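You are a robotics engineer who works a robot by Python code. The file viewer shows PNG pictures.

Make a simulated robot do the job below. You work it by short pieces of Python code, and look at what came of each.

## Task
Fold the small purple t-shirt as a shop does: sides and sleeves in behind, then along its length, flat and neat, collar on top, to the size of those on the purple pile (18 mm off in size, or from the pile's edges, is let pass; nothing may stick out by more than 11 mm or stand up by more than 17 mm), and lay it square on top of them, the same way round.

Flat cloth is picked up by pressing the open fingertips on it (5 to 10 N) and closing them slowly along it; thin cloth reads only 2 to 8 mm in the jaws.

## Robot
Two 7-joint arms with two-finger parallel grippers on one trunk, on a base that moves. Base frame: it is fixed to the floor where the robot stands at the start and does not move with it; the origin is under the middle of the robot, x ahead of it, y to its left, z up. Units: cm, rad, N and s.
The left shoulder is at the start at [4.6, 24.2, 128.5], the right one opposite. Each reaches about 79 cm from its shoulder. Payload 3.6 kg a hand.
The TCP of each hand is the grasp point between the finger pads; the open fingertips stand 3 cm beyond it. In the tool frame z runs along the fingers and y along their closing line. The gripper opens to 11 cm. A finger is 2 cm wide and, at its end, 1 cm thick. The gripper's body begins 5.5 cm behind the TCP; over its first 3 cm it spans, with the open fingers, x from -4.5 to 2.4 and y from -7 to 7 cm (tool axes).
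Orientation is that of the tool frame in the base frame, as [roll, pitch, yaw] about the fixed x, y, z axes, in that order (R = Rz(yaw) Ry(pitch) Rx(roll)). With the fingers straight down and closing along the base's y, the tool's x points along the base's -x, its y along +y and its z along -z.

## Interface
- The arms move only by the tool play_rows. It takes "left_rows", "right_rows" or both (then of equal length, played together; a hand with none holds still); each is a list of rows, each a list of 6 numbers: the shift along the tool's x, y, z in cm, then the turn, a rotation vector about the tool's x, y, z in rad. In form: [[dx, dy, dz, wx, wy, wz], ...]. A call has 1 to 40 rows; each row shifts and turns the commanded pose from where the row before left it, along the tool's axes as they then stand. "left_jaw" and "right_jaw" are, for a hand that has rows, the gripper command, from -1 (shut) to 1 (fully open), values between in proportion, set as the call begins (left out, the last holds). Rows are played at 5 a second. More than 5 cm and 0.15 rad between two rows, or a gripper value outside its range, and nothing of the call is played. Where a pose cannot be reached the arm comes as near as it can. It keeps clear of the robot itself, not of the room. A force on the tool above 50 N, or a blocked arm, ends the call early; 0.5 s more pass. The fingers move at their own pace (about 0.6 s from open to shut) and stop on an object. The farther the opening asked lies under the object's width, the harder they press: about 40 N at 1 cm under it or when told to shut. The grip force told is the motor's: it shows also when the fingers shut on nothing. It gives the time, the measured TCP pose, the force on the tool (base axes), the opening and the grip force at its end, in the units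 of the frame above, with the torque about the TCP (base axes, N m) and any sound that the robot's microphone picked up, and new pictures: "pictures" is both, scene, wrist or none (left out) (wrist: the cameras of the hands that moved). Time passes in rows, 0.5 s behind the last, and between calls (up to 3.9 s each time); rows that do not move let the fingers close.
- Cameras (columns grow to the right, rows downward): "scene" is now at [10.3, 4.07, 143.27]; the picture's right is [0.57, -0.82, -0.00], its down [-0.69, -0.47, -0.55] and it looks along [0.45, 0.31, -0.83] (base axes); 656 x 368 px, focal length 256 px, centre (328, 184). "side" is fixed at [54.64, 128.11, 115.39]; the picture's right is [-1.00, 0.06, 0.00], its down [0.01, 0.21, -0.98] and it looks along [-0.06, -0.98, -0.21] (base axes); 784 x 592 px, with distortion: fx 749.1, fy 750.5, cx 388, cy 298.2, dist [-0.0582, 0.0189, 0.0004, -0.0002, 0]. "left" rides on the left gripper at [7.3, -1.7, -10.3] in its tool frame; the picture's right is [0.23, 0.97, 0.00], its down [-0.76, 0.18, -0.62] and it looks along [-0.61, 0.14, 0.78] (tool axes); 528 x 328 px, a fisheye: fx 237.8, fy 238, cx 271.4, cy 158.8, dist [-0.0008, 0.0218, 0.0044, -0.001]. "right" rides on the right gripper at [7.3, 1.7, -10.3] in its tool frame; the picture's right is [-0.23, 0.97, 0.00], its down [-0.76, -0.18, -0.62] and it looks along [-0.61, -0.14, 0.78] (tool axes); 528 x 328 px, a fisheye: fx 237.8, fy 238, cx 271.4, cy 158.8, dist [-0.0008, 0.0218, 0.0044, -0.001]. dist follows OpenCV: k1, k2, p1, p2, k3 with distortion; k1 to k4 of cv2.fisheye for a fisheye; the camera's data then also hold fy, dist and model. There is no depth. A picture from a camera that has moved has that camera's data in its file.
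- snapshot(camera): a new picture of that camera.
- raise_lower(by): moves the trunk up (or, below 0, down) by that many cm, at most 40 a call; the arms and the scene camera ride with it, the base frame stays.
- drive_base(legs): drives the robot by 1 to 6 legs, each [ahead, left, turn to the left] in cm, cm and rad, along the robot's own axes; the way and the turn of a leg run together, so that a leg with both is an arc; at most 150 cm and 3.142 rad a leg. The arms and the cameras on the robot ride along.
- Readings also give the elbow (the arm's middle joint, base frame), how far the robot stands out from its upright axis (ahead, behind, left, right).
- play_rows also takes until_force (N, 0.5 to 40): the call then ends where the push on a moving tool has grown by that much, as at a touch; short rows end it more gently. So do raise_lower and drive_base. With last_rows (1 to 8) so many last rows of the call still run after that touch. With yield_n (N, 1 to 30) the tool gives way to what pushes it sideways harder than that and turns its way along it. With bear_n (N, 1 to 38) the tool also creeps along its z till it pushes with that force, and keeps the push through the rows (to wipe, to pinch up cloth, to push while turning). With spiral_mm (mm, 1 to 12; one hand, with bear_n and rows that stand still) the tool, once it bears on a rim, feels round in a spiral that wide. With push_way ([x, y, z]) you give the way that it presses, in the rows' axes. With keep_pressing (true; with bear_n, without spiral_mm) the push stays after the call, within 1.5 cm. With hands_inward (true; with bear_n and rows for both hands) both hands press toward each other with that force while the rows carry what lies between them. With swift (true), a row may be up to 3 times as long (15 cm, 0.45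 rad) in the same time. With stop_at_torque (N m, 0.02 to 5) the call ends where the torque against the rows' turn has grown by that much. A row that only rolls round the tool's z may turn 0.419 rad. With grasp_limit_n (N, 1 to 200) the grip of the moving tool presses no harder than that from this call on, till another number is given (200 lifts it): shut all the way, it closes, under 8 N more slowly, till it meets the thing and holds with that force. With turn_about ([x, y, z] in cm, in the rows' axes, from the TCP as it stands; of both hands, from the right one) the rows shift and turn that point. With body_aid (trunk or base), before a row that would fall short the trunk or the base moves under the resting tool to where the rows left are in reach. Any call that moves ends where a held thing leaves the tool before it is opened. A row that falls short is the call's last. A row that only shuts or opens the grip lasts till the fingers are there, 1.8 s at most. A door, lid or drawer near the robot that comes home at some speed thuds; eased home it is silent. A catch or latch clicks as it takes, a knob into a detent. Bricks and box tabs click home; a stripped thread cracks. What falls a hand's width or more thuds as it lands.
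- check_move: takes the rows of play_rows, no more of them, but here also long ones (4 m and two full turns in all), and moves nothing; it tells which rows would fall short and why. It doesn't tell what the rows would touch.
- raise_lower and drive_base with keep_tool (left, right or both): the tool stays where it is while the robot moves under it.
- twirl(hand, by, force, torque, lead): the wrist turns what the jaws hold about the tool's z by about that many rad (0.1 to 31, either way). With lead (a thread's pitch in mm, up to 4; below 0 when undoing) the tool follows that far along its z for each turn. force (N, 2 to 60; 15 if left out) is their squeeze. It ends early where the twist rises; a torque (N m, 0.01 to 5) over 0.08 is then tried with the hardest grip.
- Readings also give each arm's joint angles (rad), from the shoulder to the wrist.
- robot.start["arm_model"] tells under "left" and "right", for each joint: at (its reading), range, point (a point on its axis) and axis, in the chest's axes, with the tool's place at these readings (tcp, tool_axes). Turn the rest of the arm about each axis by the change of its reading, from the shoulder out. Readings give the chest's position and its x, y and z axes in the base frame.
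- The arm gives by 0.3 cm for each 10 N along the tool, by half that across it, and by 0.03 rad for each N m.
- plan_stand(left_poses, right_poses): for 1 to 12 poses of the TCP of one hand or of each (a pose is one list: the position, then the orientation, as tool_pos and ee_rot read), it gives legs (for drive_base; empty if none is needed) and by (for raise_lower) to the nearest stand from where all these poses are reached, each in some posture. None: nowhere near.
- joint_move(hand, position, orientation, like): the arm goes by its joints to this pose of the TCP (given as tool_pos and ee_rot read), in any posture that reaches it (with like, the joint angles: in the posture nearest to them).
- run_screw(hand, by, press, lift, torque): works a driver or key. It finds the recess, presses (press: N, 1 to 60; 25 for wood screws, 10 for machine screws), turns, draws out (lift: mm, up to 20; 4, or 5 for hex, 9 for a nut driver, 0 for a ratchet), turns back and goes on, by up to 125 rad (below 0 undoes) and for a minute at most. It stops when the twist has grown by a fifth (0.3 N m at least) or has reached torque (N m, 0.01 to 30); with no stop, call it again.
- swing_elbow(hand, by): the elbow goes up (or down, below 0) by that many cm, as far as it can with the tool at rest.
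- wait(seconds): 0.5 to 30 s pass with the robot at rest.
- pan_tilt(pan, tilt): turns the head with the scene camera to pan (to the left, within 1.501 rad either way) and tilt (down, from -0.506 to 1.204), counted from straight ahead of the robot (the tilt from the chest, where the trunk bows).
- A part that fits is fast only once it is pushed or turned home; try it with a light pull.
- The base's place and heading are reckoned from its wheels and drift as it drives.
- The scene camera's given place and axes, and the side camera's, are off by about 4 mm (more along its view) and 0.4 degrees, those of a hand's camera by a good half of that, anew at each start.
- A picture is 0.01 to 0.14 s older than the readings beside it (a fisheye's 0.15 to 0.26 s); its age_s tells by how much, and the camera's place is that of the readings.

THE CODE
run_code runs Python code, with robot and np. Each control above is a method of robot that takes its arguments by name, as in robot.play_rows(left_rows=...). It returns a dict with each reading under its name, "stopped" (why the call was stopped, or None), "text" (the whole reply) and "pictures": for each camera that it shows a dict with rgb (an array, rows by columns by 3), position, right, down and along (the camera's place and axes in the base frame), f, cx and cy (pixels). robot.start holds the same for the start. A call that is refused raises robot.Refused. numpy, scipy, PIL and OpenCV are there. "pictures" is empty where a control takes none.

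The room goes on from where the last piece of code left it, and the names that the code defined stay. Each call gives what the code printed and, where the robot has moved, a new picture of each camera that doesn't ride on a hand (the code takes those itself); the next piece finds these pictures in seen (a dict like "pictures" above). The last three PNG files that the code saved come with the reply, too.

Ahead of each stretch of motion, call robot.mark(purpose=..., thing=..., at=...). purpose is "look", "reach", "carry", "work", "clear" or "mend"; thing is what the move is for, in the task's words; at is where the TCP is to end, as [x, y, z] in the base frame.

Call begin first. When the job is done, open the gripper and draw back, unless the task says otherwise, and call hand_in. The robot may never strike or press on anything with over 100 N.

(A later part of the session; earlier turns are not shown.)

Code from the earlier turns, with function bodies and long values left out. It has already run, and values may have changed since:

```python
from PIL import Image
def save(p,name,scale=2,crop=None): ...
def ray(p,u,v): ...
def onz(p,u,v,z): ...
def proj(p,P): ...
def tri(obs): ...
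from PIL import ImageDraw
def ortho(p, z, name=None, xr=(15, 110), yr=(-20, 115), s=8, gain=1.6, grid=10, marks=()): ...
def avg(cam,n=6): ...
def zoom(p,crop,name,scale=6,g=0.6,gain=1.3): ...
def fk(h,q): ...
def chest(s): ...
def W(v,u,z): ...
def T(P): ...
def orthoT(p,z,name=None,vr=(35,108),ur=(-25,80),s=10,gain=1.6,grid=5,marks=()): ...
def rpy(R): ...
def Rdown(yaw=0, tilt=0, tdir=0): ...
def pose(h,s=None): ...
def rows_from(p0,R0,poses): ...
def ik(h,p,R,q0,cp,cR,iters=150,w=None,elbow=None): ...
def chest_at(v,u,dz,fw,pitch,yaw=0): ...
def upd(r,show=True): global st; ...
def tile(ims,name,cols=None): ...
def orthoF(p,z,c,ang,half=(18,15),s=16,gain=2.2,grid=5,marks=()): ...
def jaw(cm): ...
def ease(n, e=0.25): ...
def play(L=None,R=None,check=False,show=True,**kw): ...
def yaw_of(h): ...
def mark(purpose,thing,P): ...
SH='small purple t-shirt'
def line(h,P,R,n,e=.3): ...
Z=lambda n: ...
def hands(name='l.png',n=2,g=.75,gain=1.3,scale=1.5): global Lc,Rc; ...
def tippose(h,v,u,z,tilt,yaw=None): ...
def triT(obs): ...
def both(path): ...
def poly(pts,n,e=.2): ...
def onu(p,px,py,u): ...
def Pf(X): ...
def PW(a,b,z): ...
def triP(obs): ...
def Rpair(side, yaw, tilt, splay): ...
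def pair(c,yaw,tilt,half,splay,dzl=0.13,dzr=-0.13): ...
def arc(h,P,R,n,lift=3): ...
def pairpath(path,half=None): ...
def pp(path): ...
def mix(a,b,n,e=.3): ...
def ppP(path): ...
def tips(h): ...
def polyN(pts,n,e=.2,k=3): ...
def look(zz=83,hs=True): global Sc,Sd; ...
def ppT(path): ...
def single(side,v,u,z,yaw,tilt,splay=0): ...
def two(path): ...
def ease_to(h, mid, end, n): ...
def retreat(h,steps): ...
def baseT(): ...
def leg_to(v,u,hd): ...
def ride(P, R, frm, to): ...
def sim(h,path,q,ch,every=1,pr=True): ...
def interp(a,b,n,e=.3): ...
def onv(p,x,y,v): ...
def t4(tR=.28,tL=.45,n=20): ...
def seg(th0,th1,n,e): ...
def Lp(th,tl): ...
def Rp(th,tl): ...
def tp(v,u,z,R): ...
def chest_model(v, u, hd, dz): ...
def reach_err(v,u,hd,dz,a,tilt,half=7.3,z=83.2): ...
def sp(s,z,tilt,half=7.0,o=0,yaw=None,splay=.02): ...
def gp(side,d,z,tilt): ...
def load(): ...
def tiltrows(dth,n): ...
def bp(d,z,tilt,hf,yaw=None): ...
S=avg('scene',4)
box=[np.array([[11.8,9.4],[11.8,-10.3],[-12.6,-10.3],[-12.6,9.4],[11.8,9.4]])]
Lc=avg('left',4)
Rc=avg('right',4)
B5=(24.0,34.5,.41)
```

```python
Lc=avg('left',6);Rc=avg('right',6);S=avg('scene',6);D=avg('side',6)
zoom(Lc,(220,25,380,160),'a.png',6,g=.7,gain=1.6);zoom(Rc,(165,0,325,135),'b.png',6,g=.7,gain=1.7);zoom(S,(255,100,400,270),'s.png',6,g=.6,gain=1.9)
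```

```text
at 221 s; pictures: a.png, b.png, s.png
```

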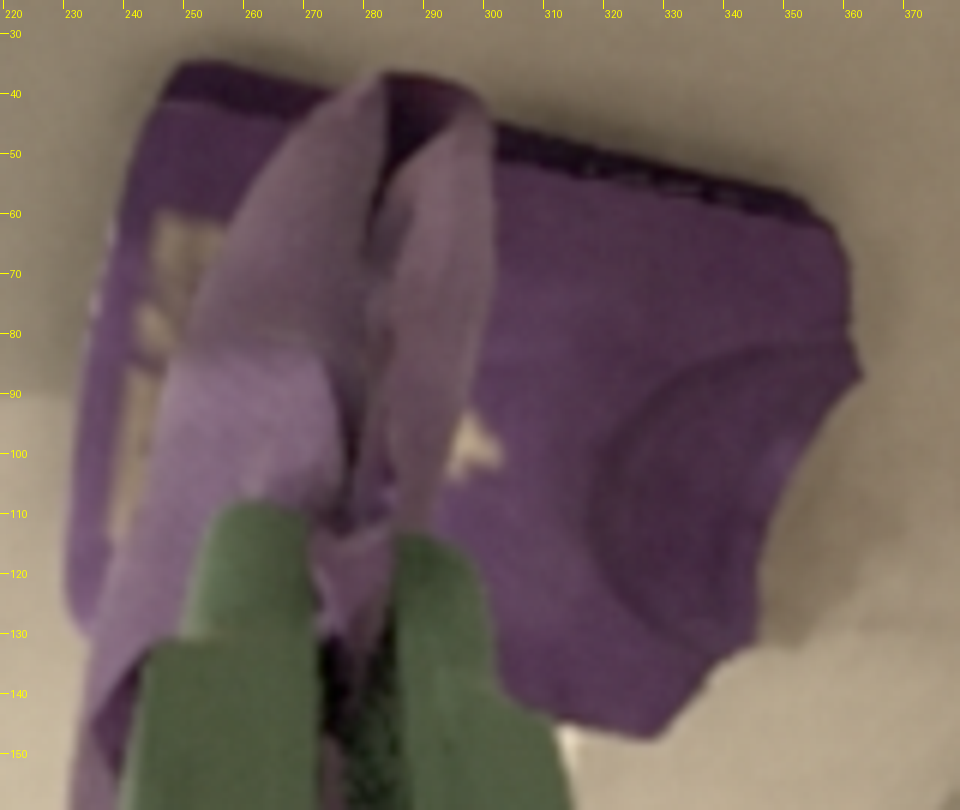

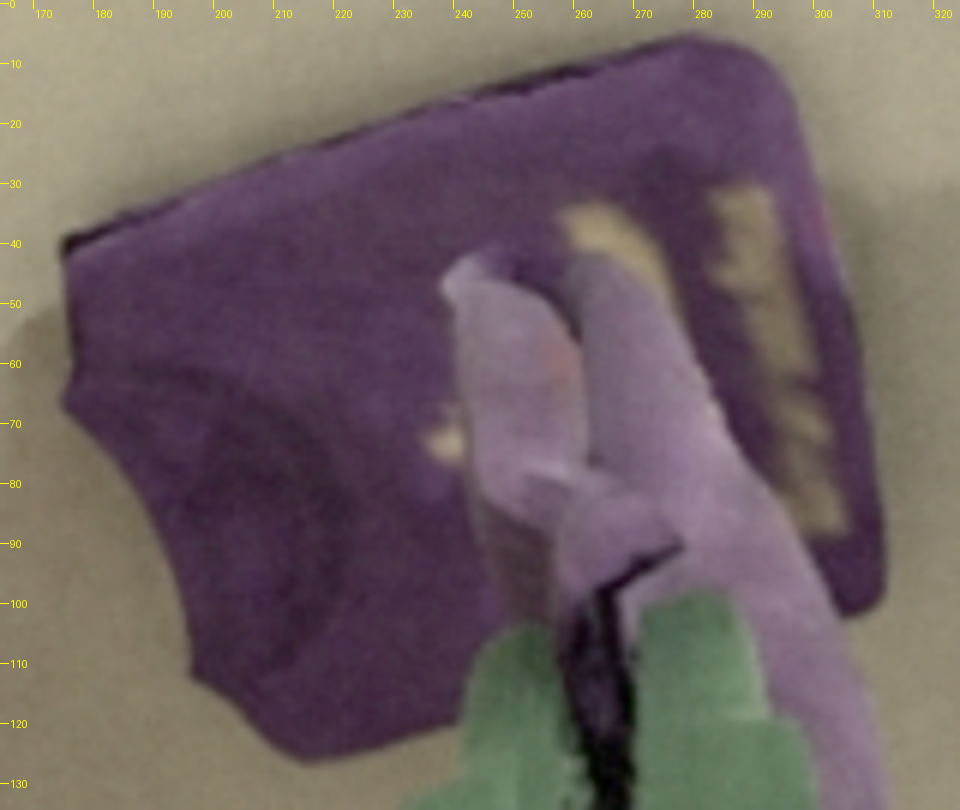

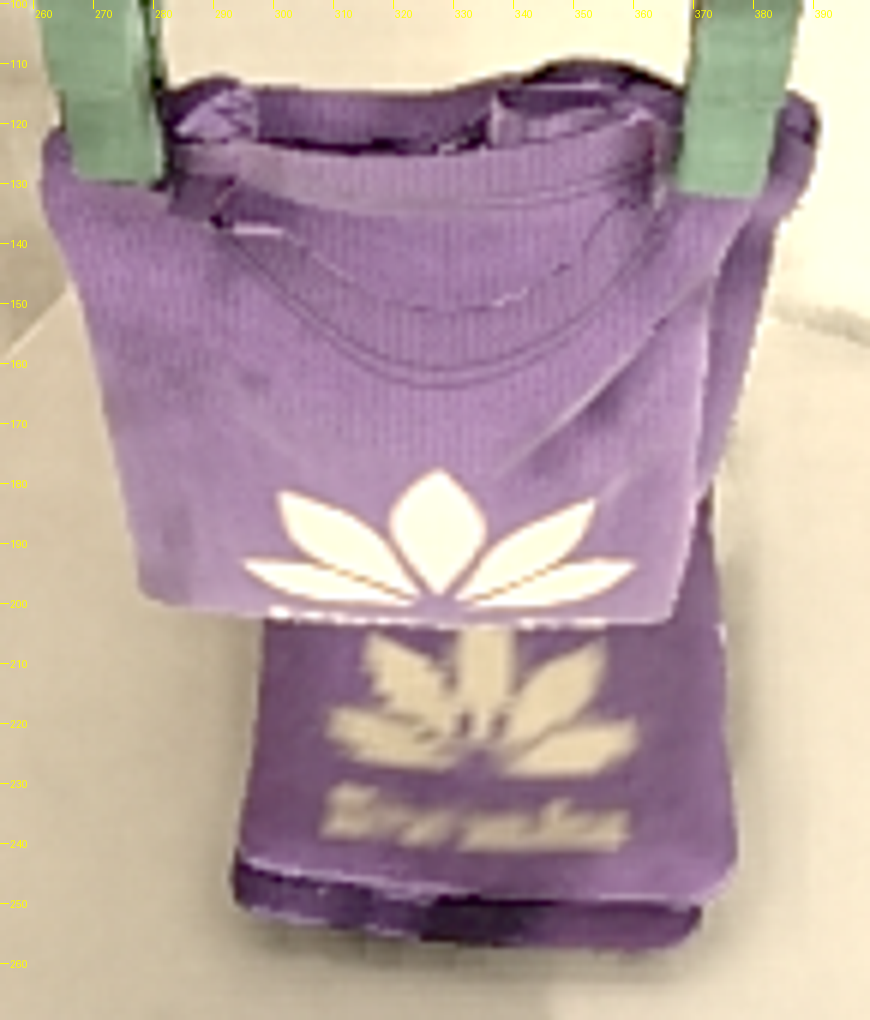

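```python
print('neck L',triP([(Lc,362.8,87),(Rc,196.5,112)]),'neck R',triP([(Lc,345.5,131.5),(Rc,174.8,66.5)]))
print('shoulder L',triP([(Lc,358,63),(Rc,214,126)]),'shoulder R',triP([(Lc,329,147.5),(Rc,175.5,42)]))
print('print top',triP([(Lc,302.5,101),(Rc,235.5,73)]))
print('bundle bottom L',triP([(Lc,290,37.5),(D,495,511)]),'R',triP([(Rc,252,41),(D,314,441)]))
print('with scene',triP([(S,277,198),(Lc,288,38),(D,497,508)]),triP([(S,365,202),(Rc,254,42),(D,314,441)]))
for nm,p in(('S',S),('L',Lc),('R',Rc),('D',D)):print(nm,Pf(np.array(p['position'])).round(1))
```

```text
neck L (array([12.23,  4.8 , 79.42]), [0.47, 0.47]) neck R (array([12.3 , -6.11, 79.53]), [0.45, 0.45])
shoulder L (array([ 9.77,  9.26, 79.17]), [0.28, 0.28]) shoulder R (array([  9.74, -10.63,  80.21]), [0.4, 0.4])
print top (array([ 0.93, -0.98, 80.05]), [0.3, 0.3])
bundle bottom L (array([-5.06, 12.2 , 90.45]), [0.16, 0.16]) R (array([-5.18, -7.61, 89.52]), [0.29, 0.29])
with scene (array([-5.59, 12.35, 90.4 ]), [0.7, 0.24, 0.48]) (array([-5.24, -6.98, 89.39]), [0.77, 0.44, 0.78])
S [-39.6   0.2 133.9]
L [ -8.7  17.  123.4]
R [ -9.8 -12.6 123.1]
D [ 32.5  40.7 115.4]
at 221 s; pictures: none, as the robot has not moved
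```

```python
hfP=7.55
a0=(-7.5,2.23,109.97,-.035,0,hfP,0);a1=(-15.0,-.75,103.3,.02,0,hfP,0)
L,R_=ppP(mix(a0,a1,12,.45))
c=play(L,R_,check=True)
lay=[(a,b,z,y,t,hfP,0) for a,b,z,y,t in polyN([(-15,-.75,103.3,.02,0),(-14.7,-.75,101.9,.02,0),(-11.8,-.7,101.2,.02,0),(-7.5,-.6,99,.03,-.05),(-3.5,-.5,96,.03,-.1),(.8,-.4,92,.04,-.1),(4.8,-.35,87,.04,-.08),(7.1,-.3,83.5,.04,-.05)],20,.15)]
L2,R2=ppP(lay);c2=play(L+L2,R_+R2,check=True)
if 'every row' in c['text']:
    mark('carry',SH,PW(7.1,-.3,86.5))
    play(L,R_)
    Lc=avg('left',4);Rc=avg('right',4);S=avg('scene',4);D=avg('side',4)
    zoom(D,(140,200,640,592),'d.png',2,g=.55,gain=1.9)
    tile([orthoF(p,82.3,(56,76),0.7,half=(20,15),gain=g,marks=box) for p,g in((Lc,2.2),(S,2.4),(Rc,2.2))],'o1.png')
```

```text
check: every row is in reach
check: every row is in reach
t 224.3 stopped None
left T [ 58.89  56.88 106.51] rot [-3.141, 0.0, 2.286] F [-0.5, 0.0, 0.6] gap 0.6 21.9 q [2.032, 0.466, -1.684, 1.988, 2.395, -1.794, 0.503]
right T [ 65.21  43.17 106.17] rot [3.14, 0.0, -0.855] F [-1.1, -0.4, -1.1] gap 0.6 24.0 q [2.007, 0.492, -1.67, 1.99, -1.897, 1.819, 2.457]
at 225 s; pictures: scene, side, d.png, o1.png
```

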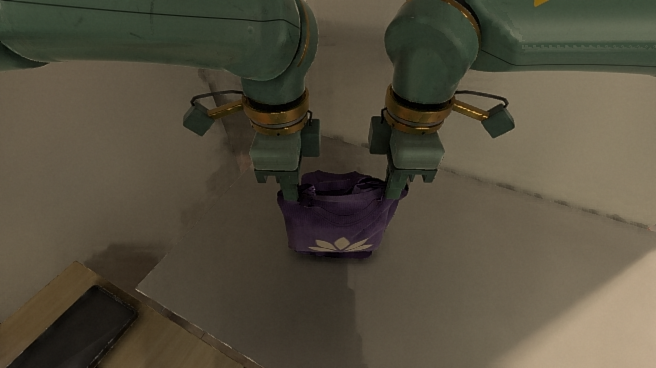

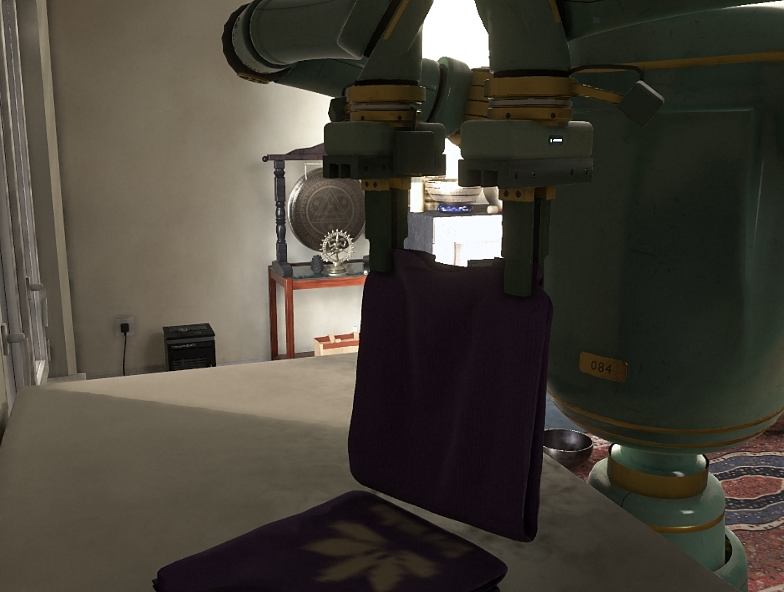

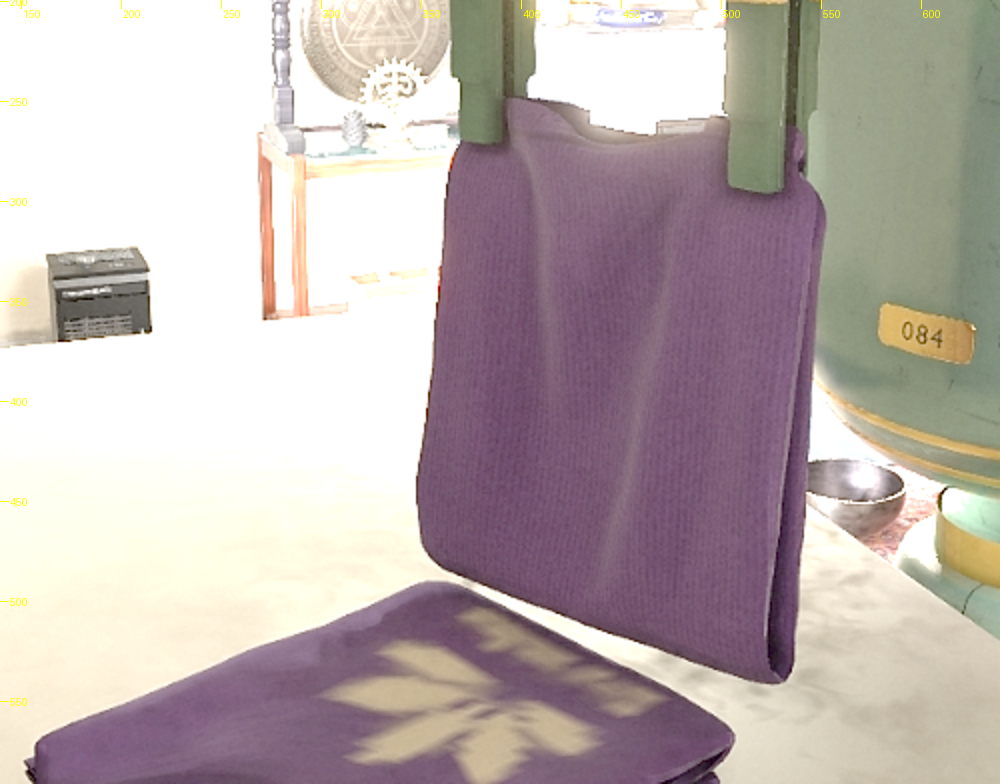

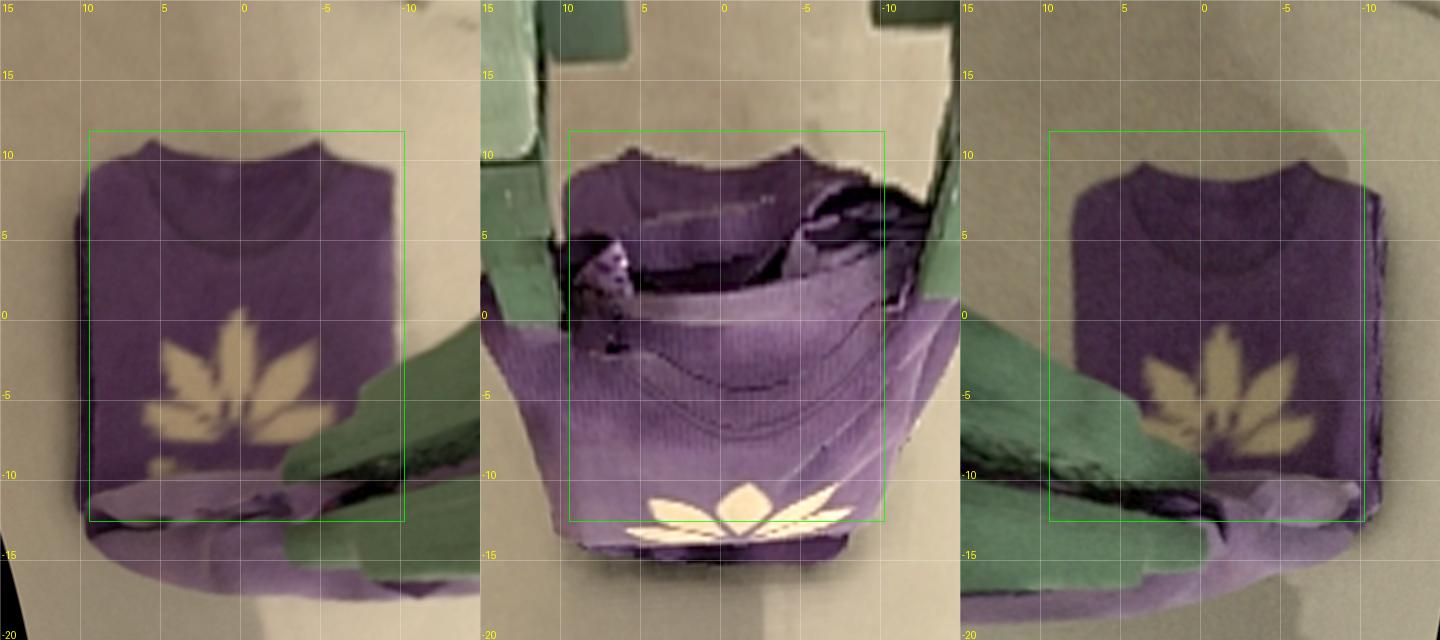

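```python
def overlay(p,crop,name,lines,scale=4,g=.55,gain=1.9):
    zoom(p,crop,name,scale,g,gain);I=Image.open(name);d=ImageDraw.Draw(I)
    for pts,col in lines:
        q=(proj(p,[PW(*x) for x in pts])-np.array(crop[:2])+.5)*scale;d.line([tuple(x) for x in q],fill=col,width=1)
    I.save(name)
def rect(z,a0=-12.6,a1=11.8,b0=-10.3,b1=9.4):return [(a0,b0,z),(a0,b1,z),(a1,b1,z),(a1,b0,z),(a0,b0,z)]
D=avg('side',6);Lc=avg('left',5);Rc=avg('right',5)
overlay(D,(300,440,560,592),'d.png',[(rect(82),(0,255,0)),(rect(80.5),(255,255,0)),([(-12.7,9.3,83.7),(-12.7,-10.2,82.8)],(255,0,0))])
overlay(Lc,(230,10,400,150),'a.png',[(rect(82),(0,255,0))],5,.7,1.6)
overlay(Rc,(130,0,310,140),'b.png',[(rect(82),(0,255,0))],5,.7,1.6)
```

```text
at 225 s; pictures: d.png, a.png, b.png
```

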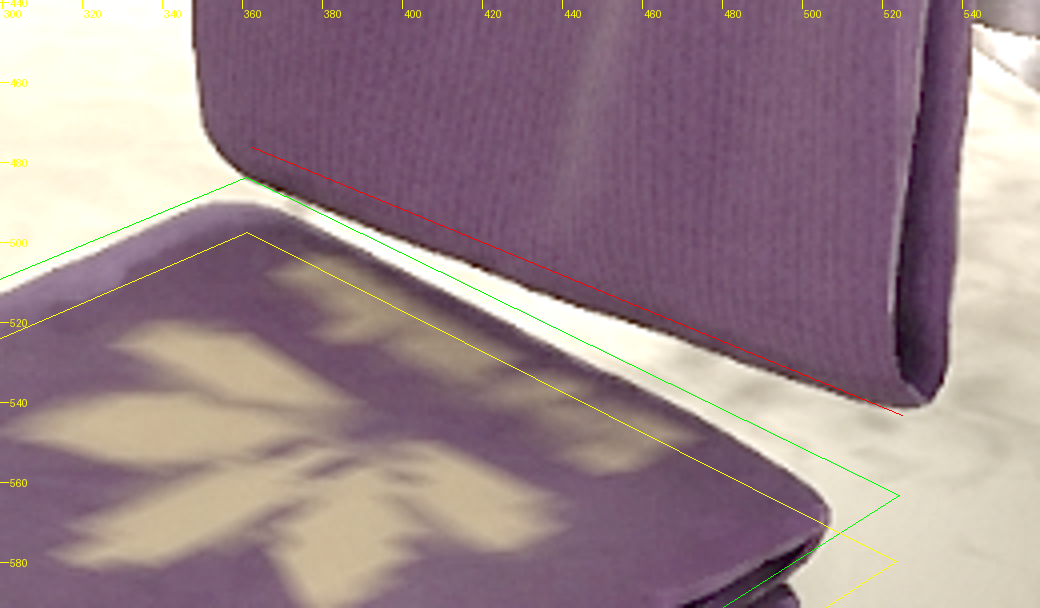

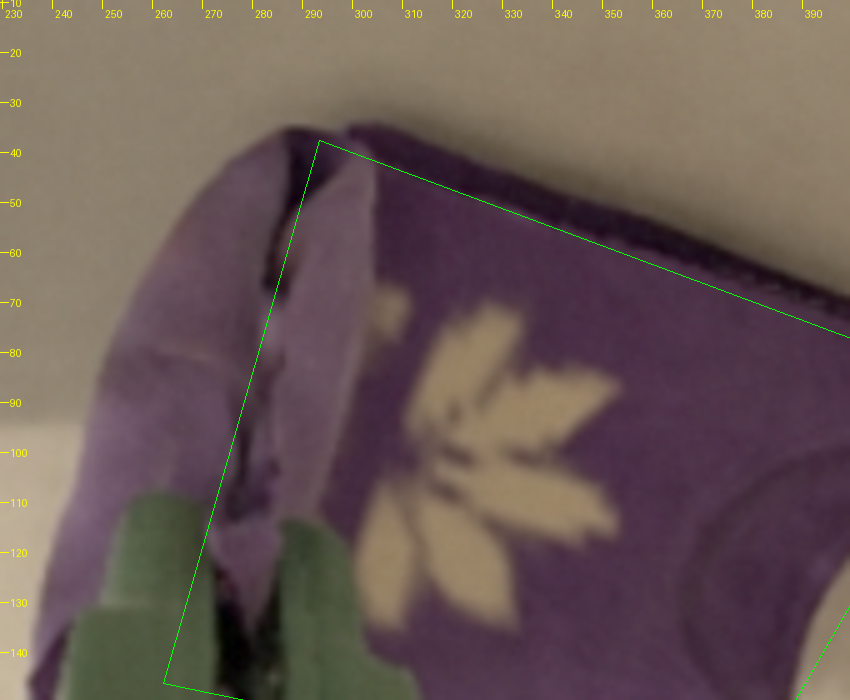

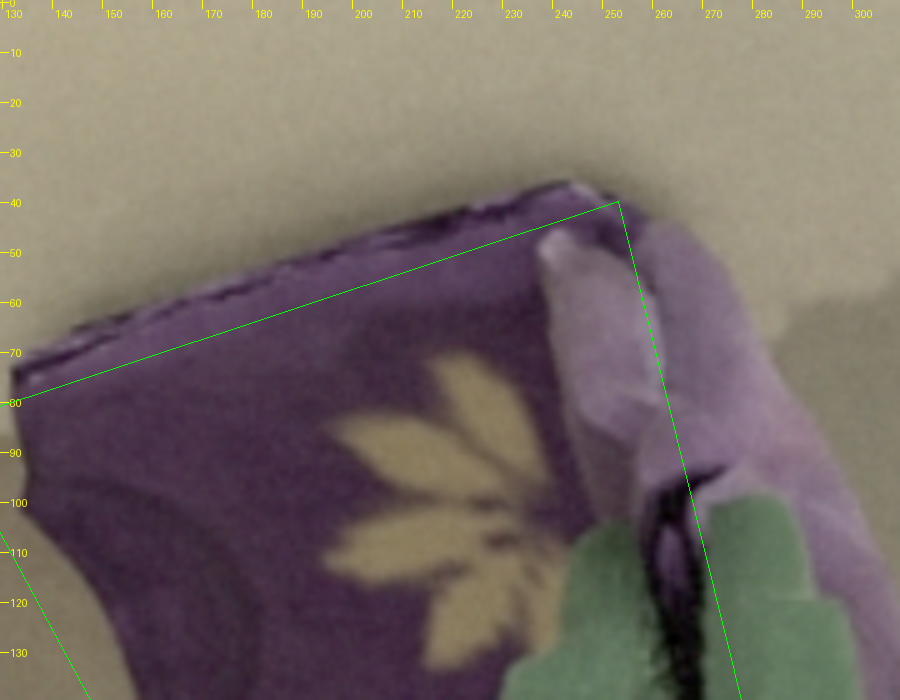

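```python
lay=[(a,b,z,y,t,hfP,0) for a,b,z,y,t in polyN([(-15,-.75,103.3,.02,0),(-14.3,-1.0,101.4,.02,0),(-11.4,-1.0,100.6,.02,-.03),(-7.4,-.9,98.3,.03,-.08),(-3.4,-.7,95.2,.03,-.12)],13,.2)]
L,R_=ppP(lay)
play(L,R_)
def view(z=83.5):
    global Lc,Rc,S,D
    Lc=avg('left',5);Rc=avg('right',5);S=avg('scene',5);D=avg('side',5)
    zoom(D,(100,300,600,592),'d.png',2,g=.55,gain=1.9)
    tile([orthoF(p,z,(56,76),0.7,half=(20,15),gain=g,marks=box) for p,g in((Lc,2.2),(S,2.4),(Rc,2.2))],'o1.png')
    ims=[Image.fromarray((255*np.clip((p['rgb']/255)**.7*1.55,0,1)).astype(np.uint8)).crop((60,0,460,230)).resize((800,460),Image.LANCZOS) for p in(Lc,Rc)];tile(ims,'l.png',1)
view(82.5)
```

```text
t 227.8 stopped None
left T [69.85 61.72 98.36] rot [-3.028, 0.005, 2.307] F [-0.5, 0.0, 0.6] gap 0.6 21.7 q [1.772, 0.314, -1.691, 1.384, 2.323, -1.847, 0.108]
right T [76.22 47.97 98.12] rot [3.028, 0.003, -0.841] F [-1.1, -0.3, -1.1] gap 0.6 23.9 q [1.834, 0.309, -1.799, 1.368, -1.871, 1.761, 2.018]
at 228 s; pictures: scene, side, d.png, o1.png, l.png
```

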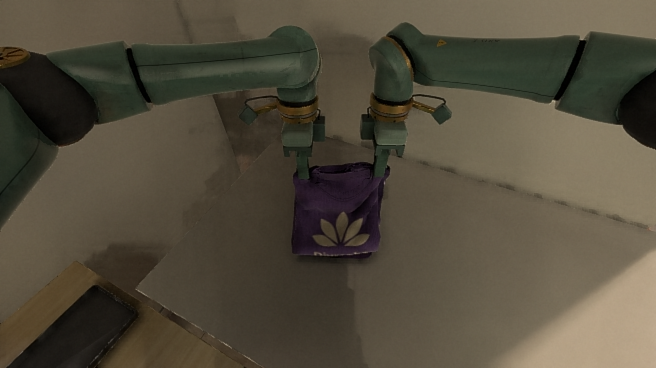

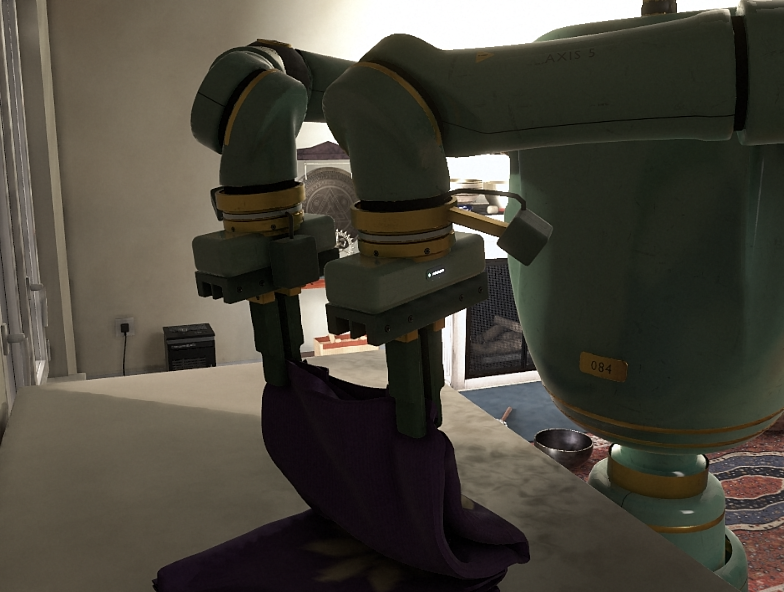

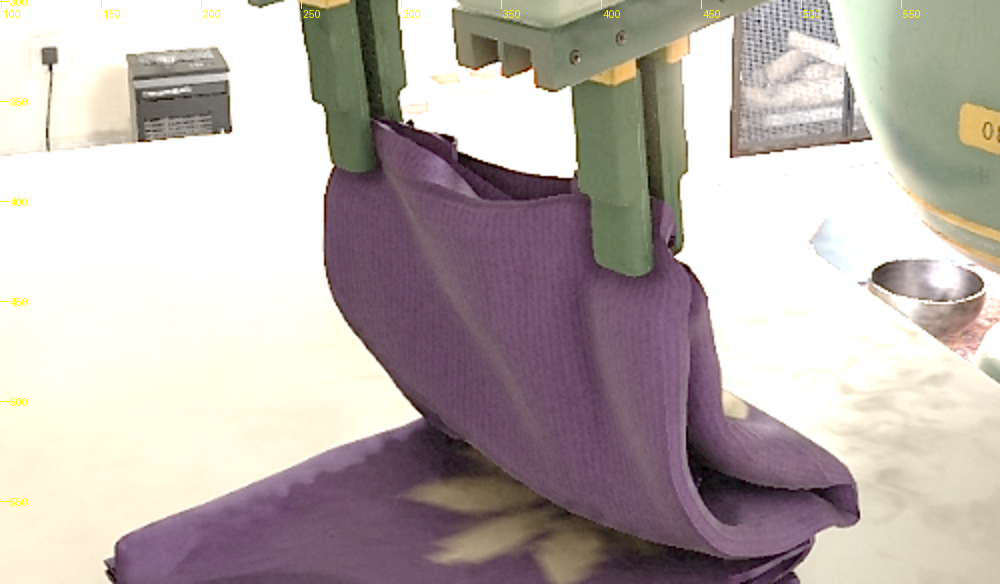

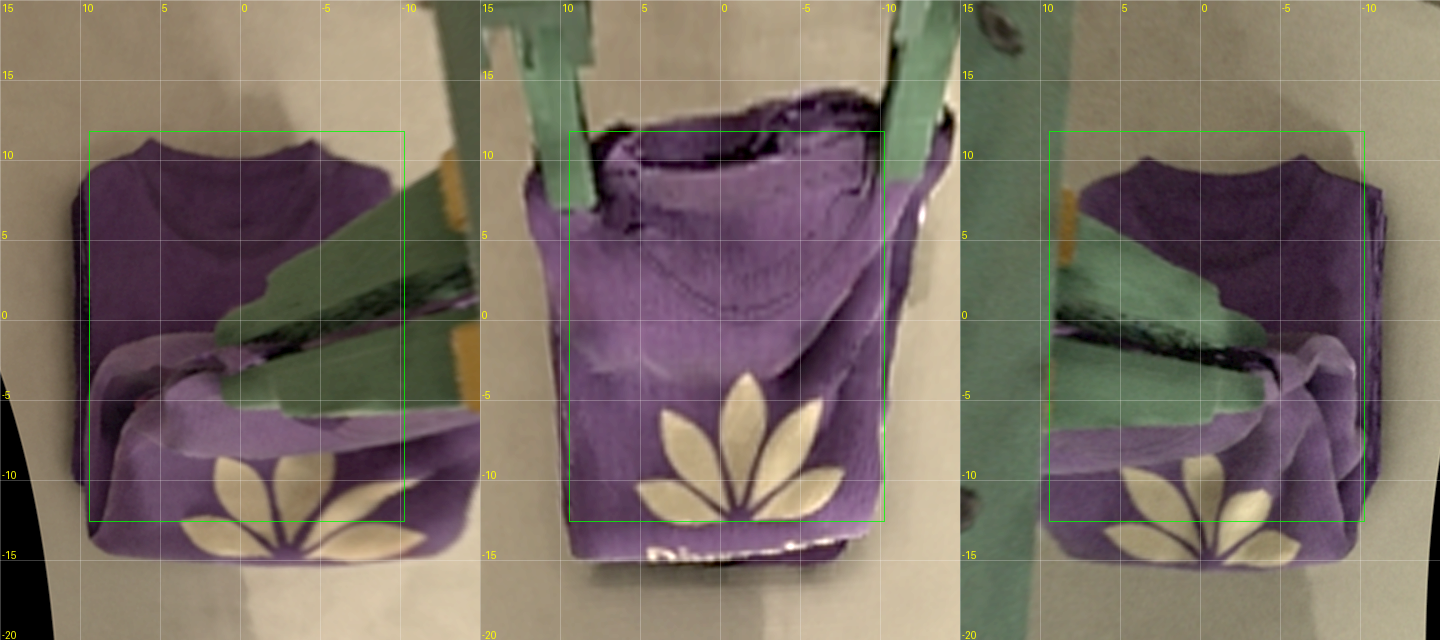

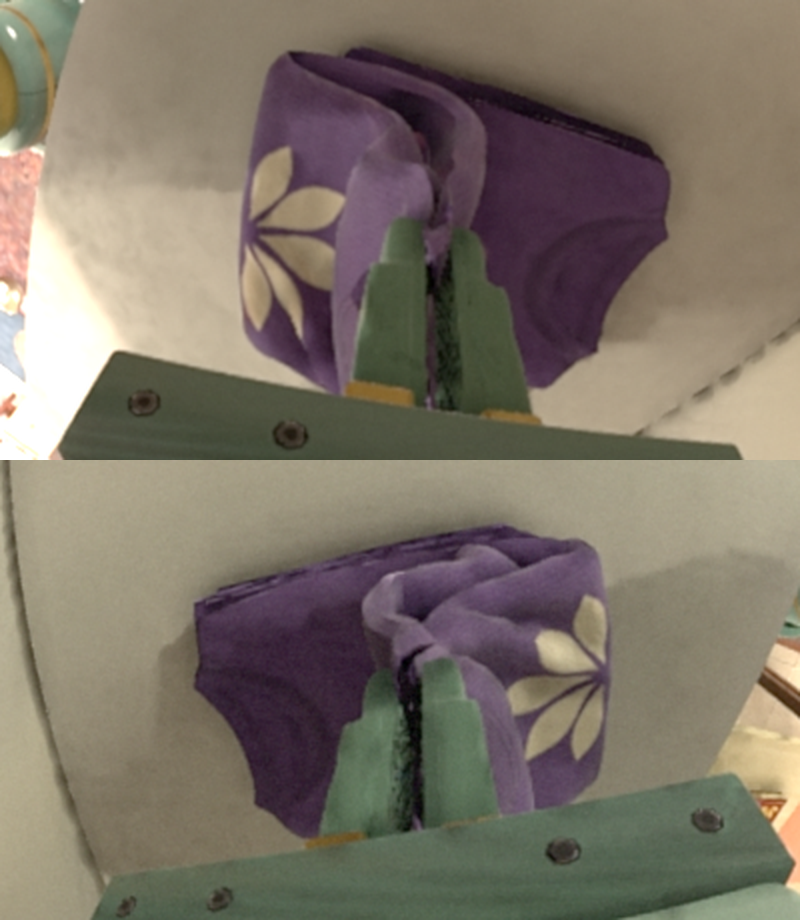

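```python
lay=[(a,b,z,y,t,hfP,0) for a,b,z,y,t in polyN([(-3.4,-.7,95.2,.03,-.12),(1.7,-.55,91.6,.03,-.2),(5.2,-.45,87.0,.03,-.15),(6.9,-.4,83.4,.03,-.07)],13,.25)]
L,R_=ppP(lay)
c=play(L,R_,check=True)
if 'every row' in c['text']:
    play(L,R_);view(83.5);print(Pf(tips('left')).round(2),Pf(tips('right')).round(2))
```

```text
check: right hand would fall short: row 13 (row 13: the arm is stretched; short by 0.6 cm and 0.017 rad; the last pose is in reach with the trunk moved by -10.0 cm; with body_aid the robot looks for a place from which the rows are in reach)
at 228 s; pictures: scene, side
```

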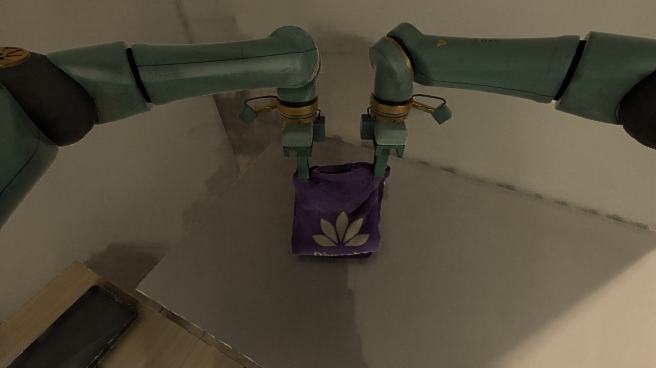

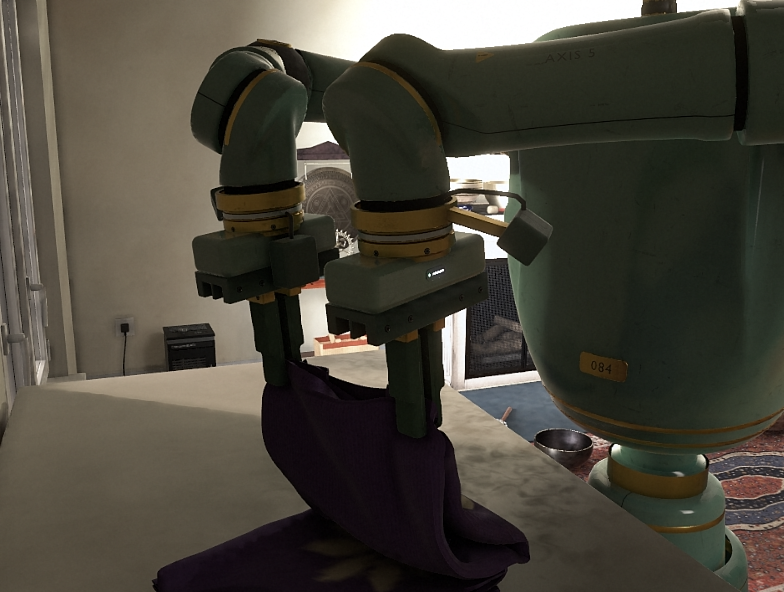

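```python
lay=[(a,b,z,y,t,hfP,0) for a,b,z,y,t in polyN([(-3.4,-.7,95.2,.03,-.12),(1.7,-.55,91.6,.03,-.2),(5.2,-.45,87.0,.03,-.12),(6.9,-.4,83.5,.03,0)],13,.25)]
L,R_=ppP(lay)
c=play(L,R_,check=True)
if 'every row' in c['text']:
    play(L,R_);view(83.5);print(Pf(tips('left')).round(2),Pf(tips('right')).round(2))
```

```text
check: every row is in reach
t 230.8 stopped None
left T [78.72 65.71 86.96] rot [-3.138, -0.007, 2.295] F [-3.0, 0.1, 9.2] gap 0.6 22.2 q [1.525, 0.019, -1.672, 0.651, 2.018, -1.625, -0.412]
right T [85.03 52.1  86.55] rot [3.136, 0.0, -0.834] F [-1.6, -0.8, 2.9] gap 0.6 24.0 q [1.569, -0.017, -1.855, 0.581, -1.868, 1.539, 1.679]
[ 6.5   7.15 83.96] [ 6.9  -7.87 83.55]
at 232 s; pictures: scene, side, d.png, o1.png, l.png
```

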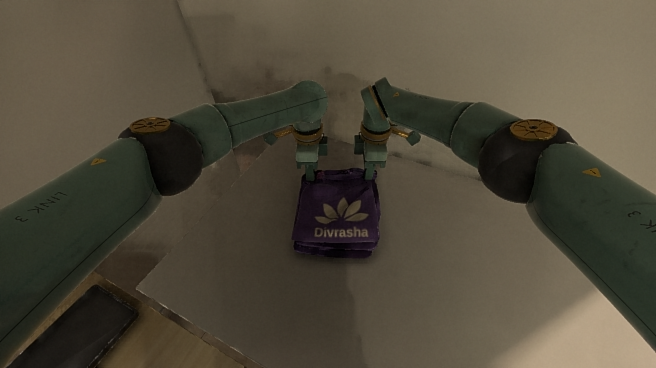

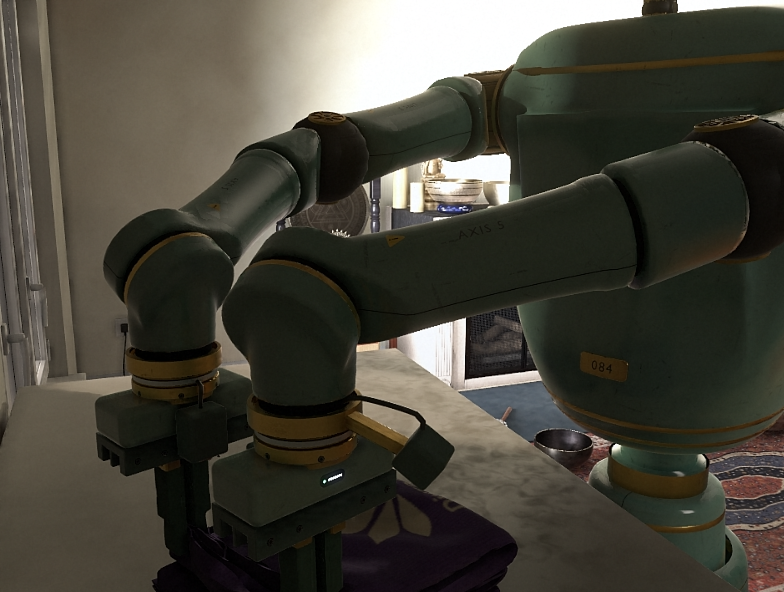

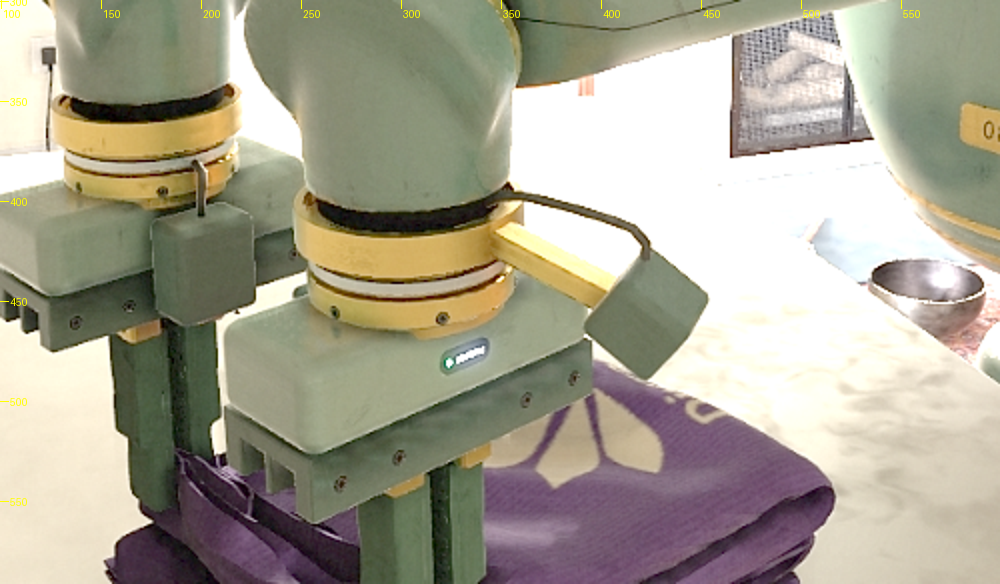

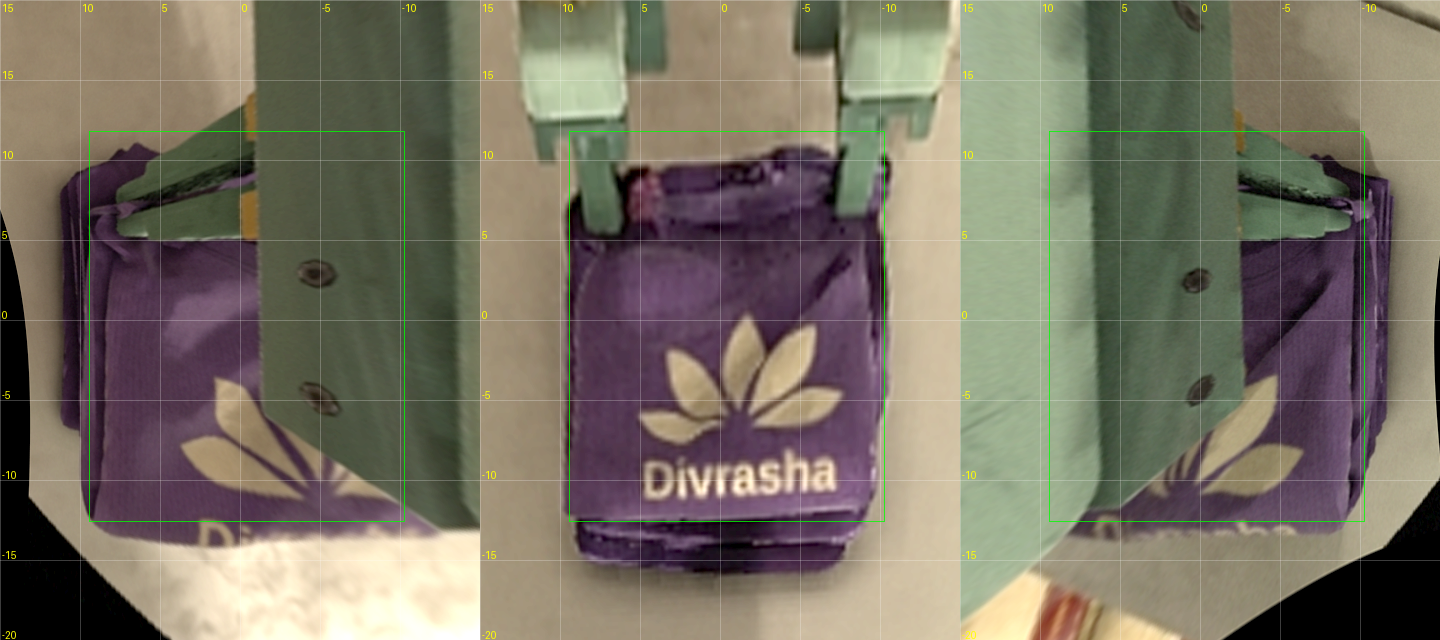

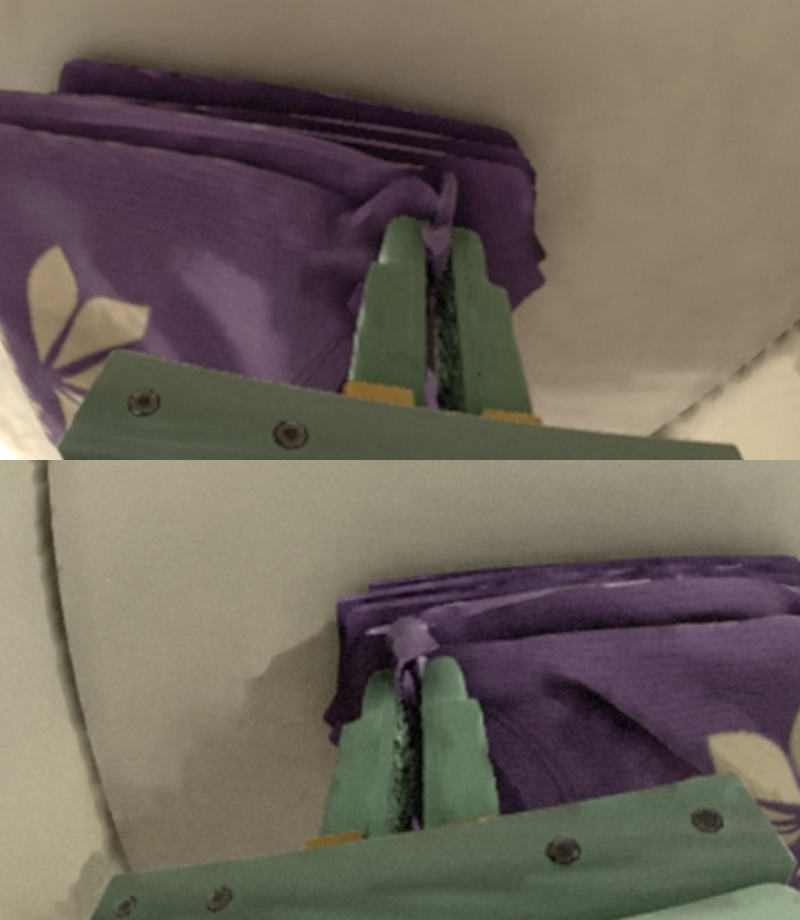

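```python
L,R_=ppP([(6.8,-.4,84.3,.03,.01,hfP,0),(6.8,-.4,84.9,.03,.03,hfP,0),(7.0,-.4,85.1,.03,.05,hfP,0)])
mark('clear',SH,PW(7,-.4,93))
play(L,R_,show=False)
rel=[(7.9,85.1,.1),(8.6,85.2,.15),(8.9,85.5,.18),(9.0,86.4,.2),(8.8,88,.2),(8.3,89.8,.2),(7.8,91,.2)]
L,R_=ppP([(a,-.4,z,.03,t,hfP,0) for a,z,t in rel])
c=play(L,R_,check=True)
play(L,R_,left_jaw=jaw(4.6),right_jaw=jaw(4.6));view(84)
```

```text
check: every row is in reach
t 235.4 stopped None
left T [79.22 65.89 94.04] rot [2.944, -0.003, 2.304] F [-1.1, 0.2, 1.5] gap 4.58 0.1 q [1.693, 0.195, -1.73, 1.086, 1.909, -1.543, -0.159]
right T [85.64 52.16 93.7 ] rot [-2.944, -0.005, -0.841] F [-1.1, -0.6, -1.0] gap 4.58 0.1 q [1.744, 0.185, -1.847, 1.061, -1.988, 1.442, 2.025]
at 235 s; pictures: scene, side, d.png, o1.png, l.png
```

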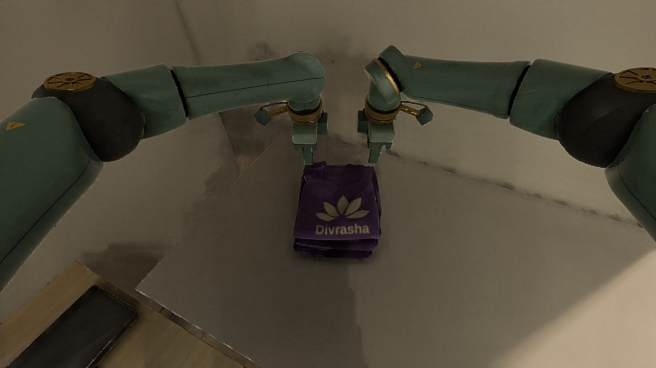

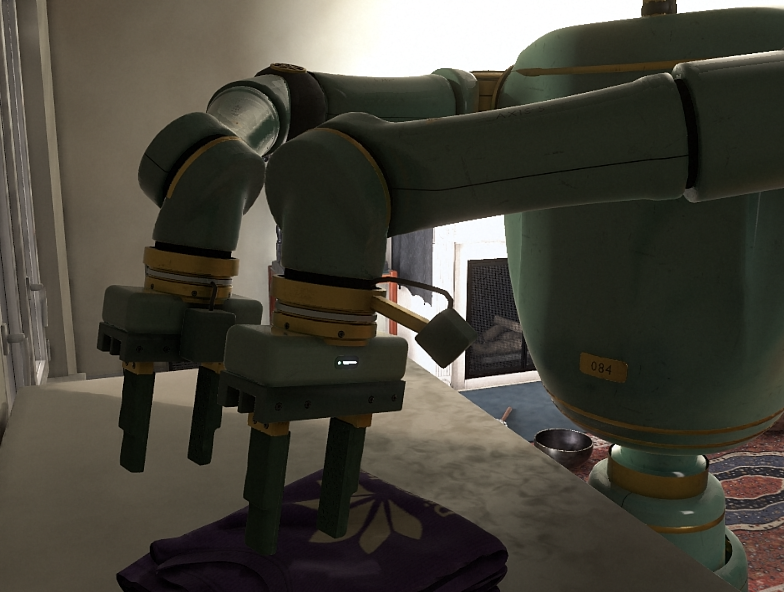

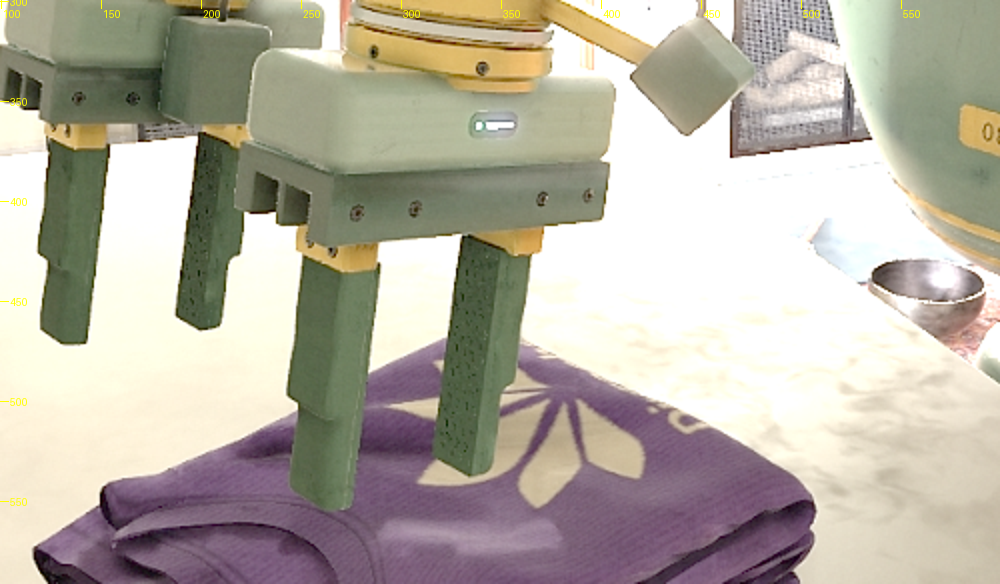

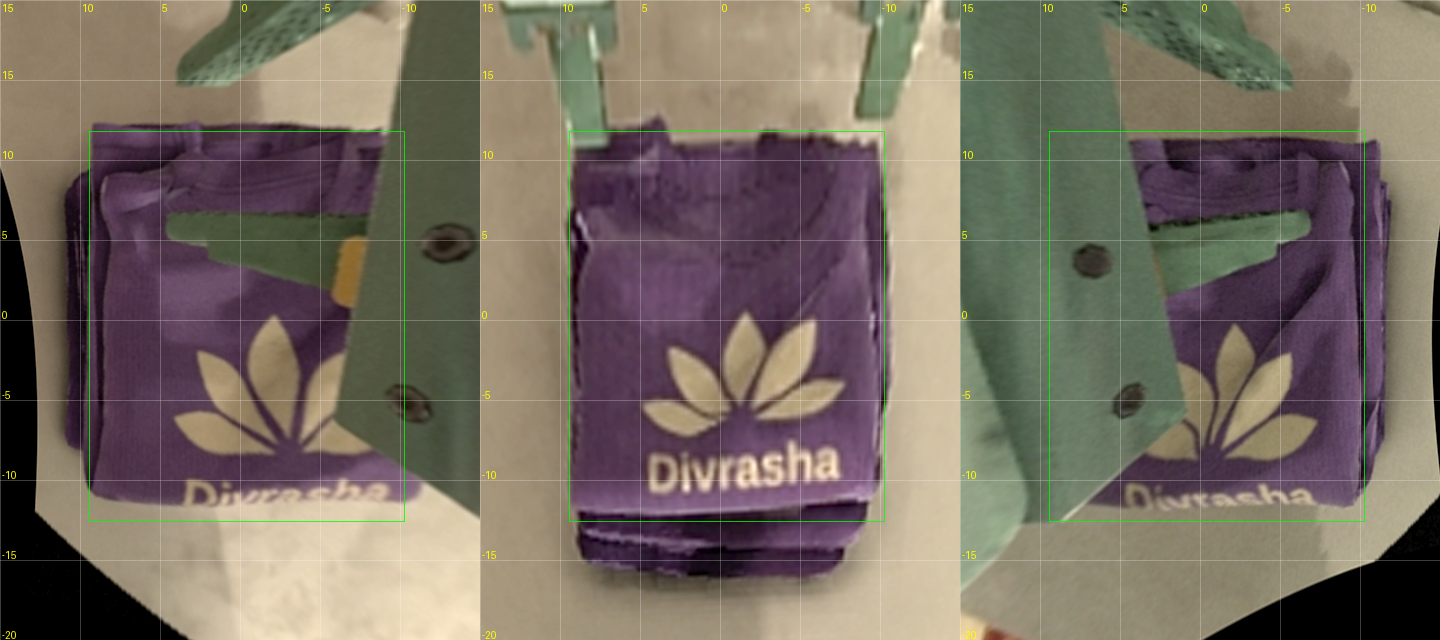

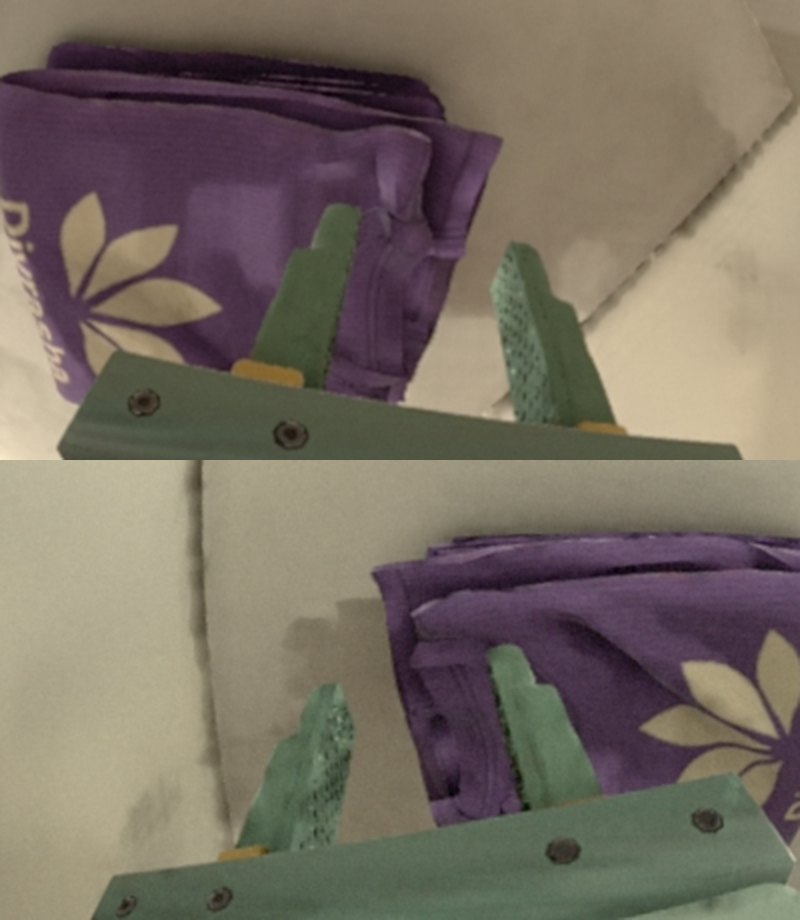

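```python
Lc=avg('left',10);Rc=avg('right',10);S=avg('scene',12);D=avg('side',10)
zoom(Lc,(200,40,330,210),'a.png',6,g=.7,gain=1.9);zoom(Rc,(230,30,360,195),'b.png',6,g=.7,gain=2.0);zoom(D,(105,500,345,592),'d.png',5,g=.5,gain=2.3)
```

```text
at 235 s; pictures: a.png, b.png, d.png
```

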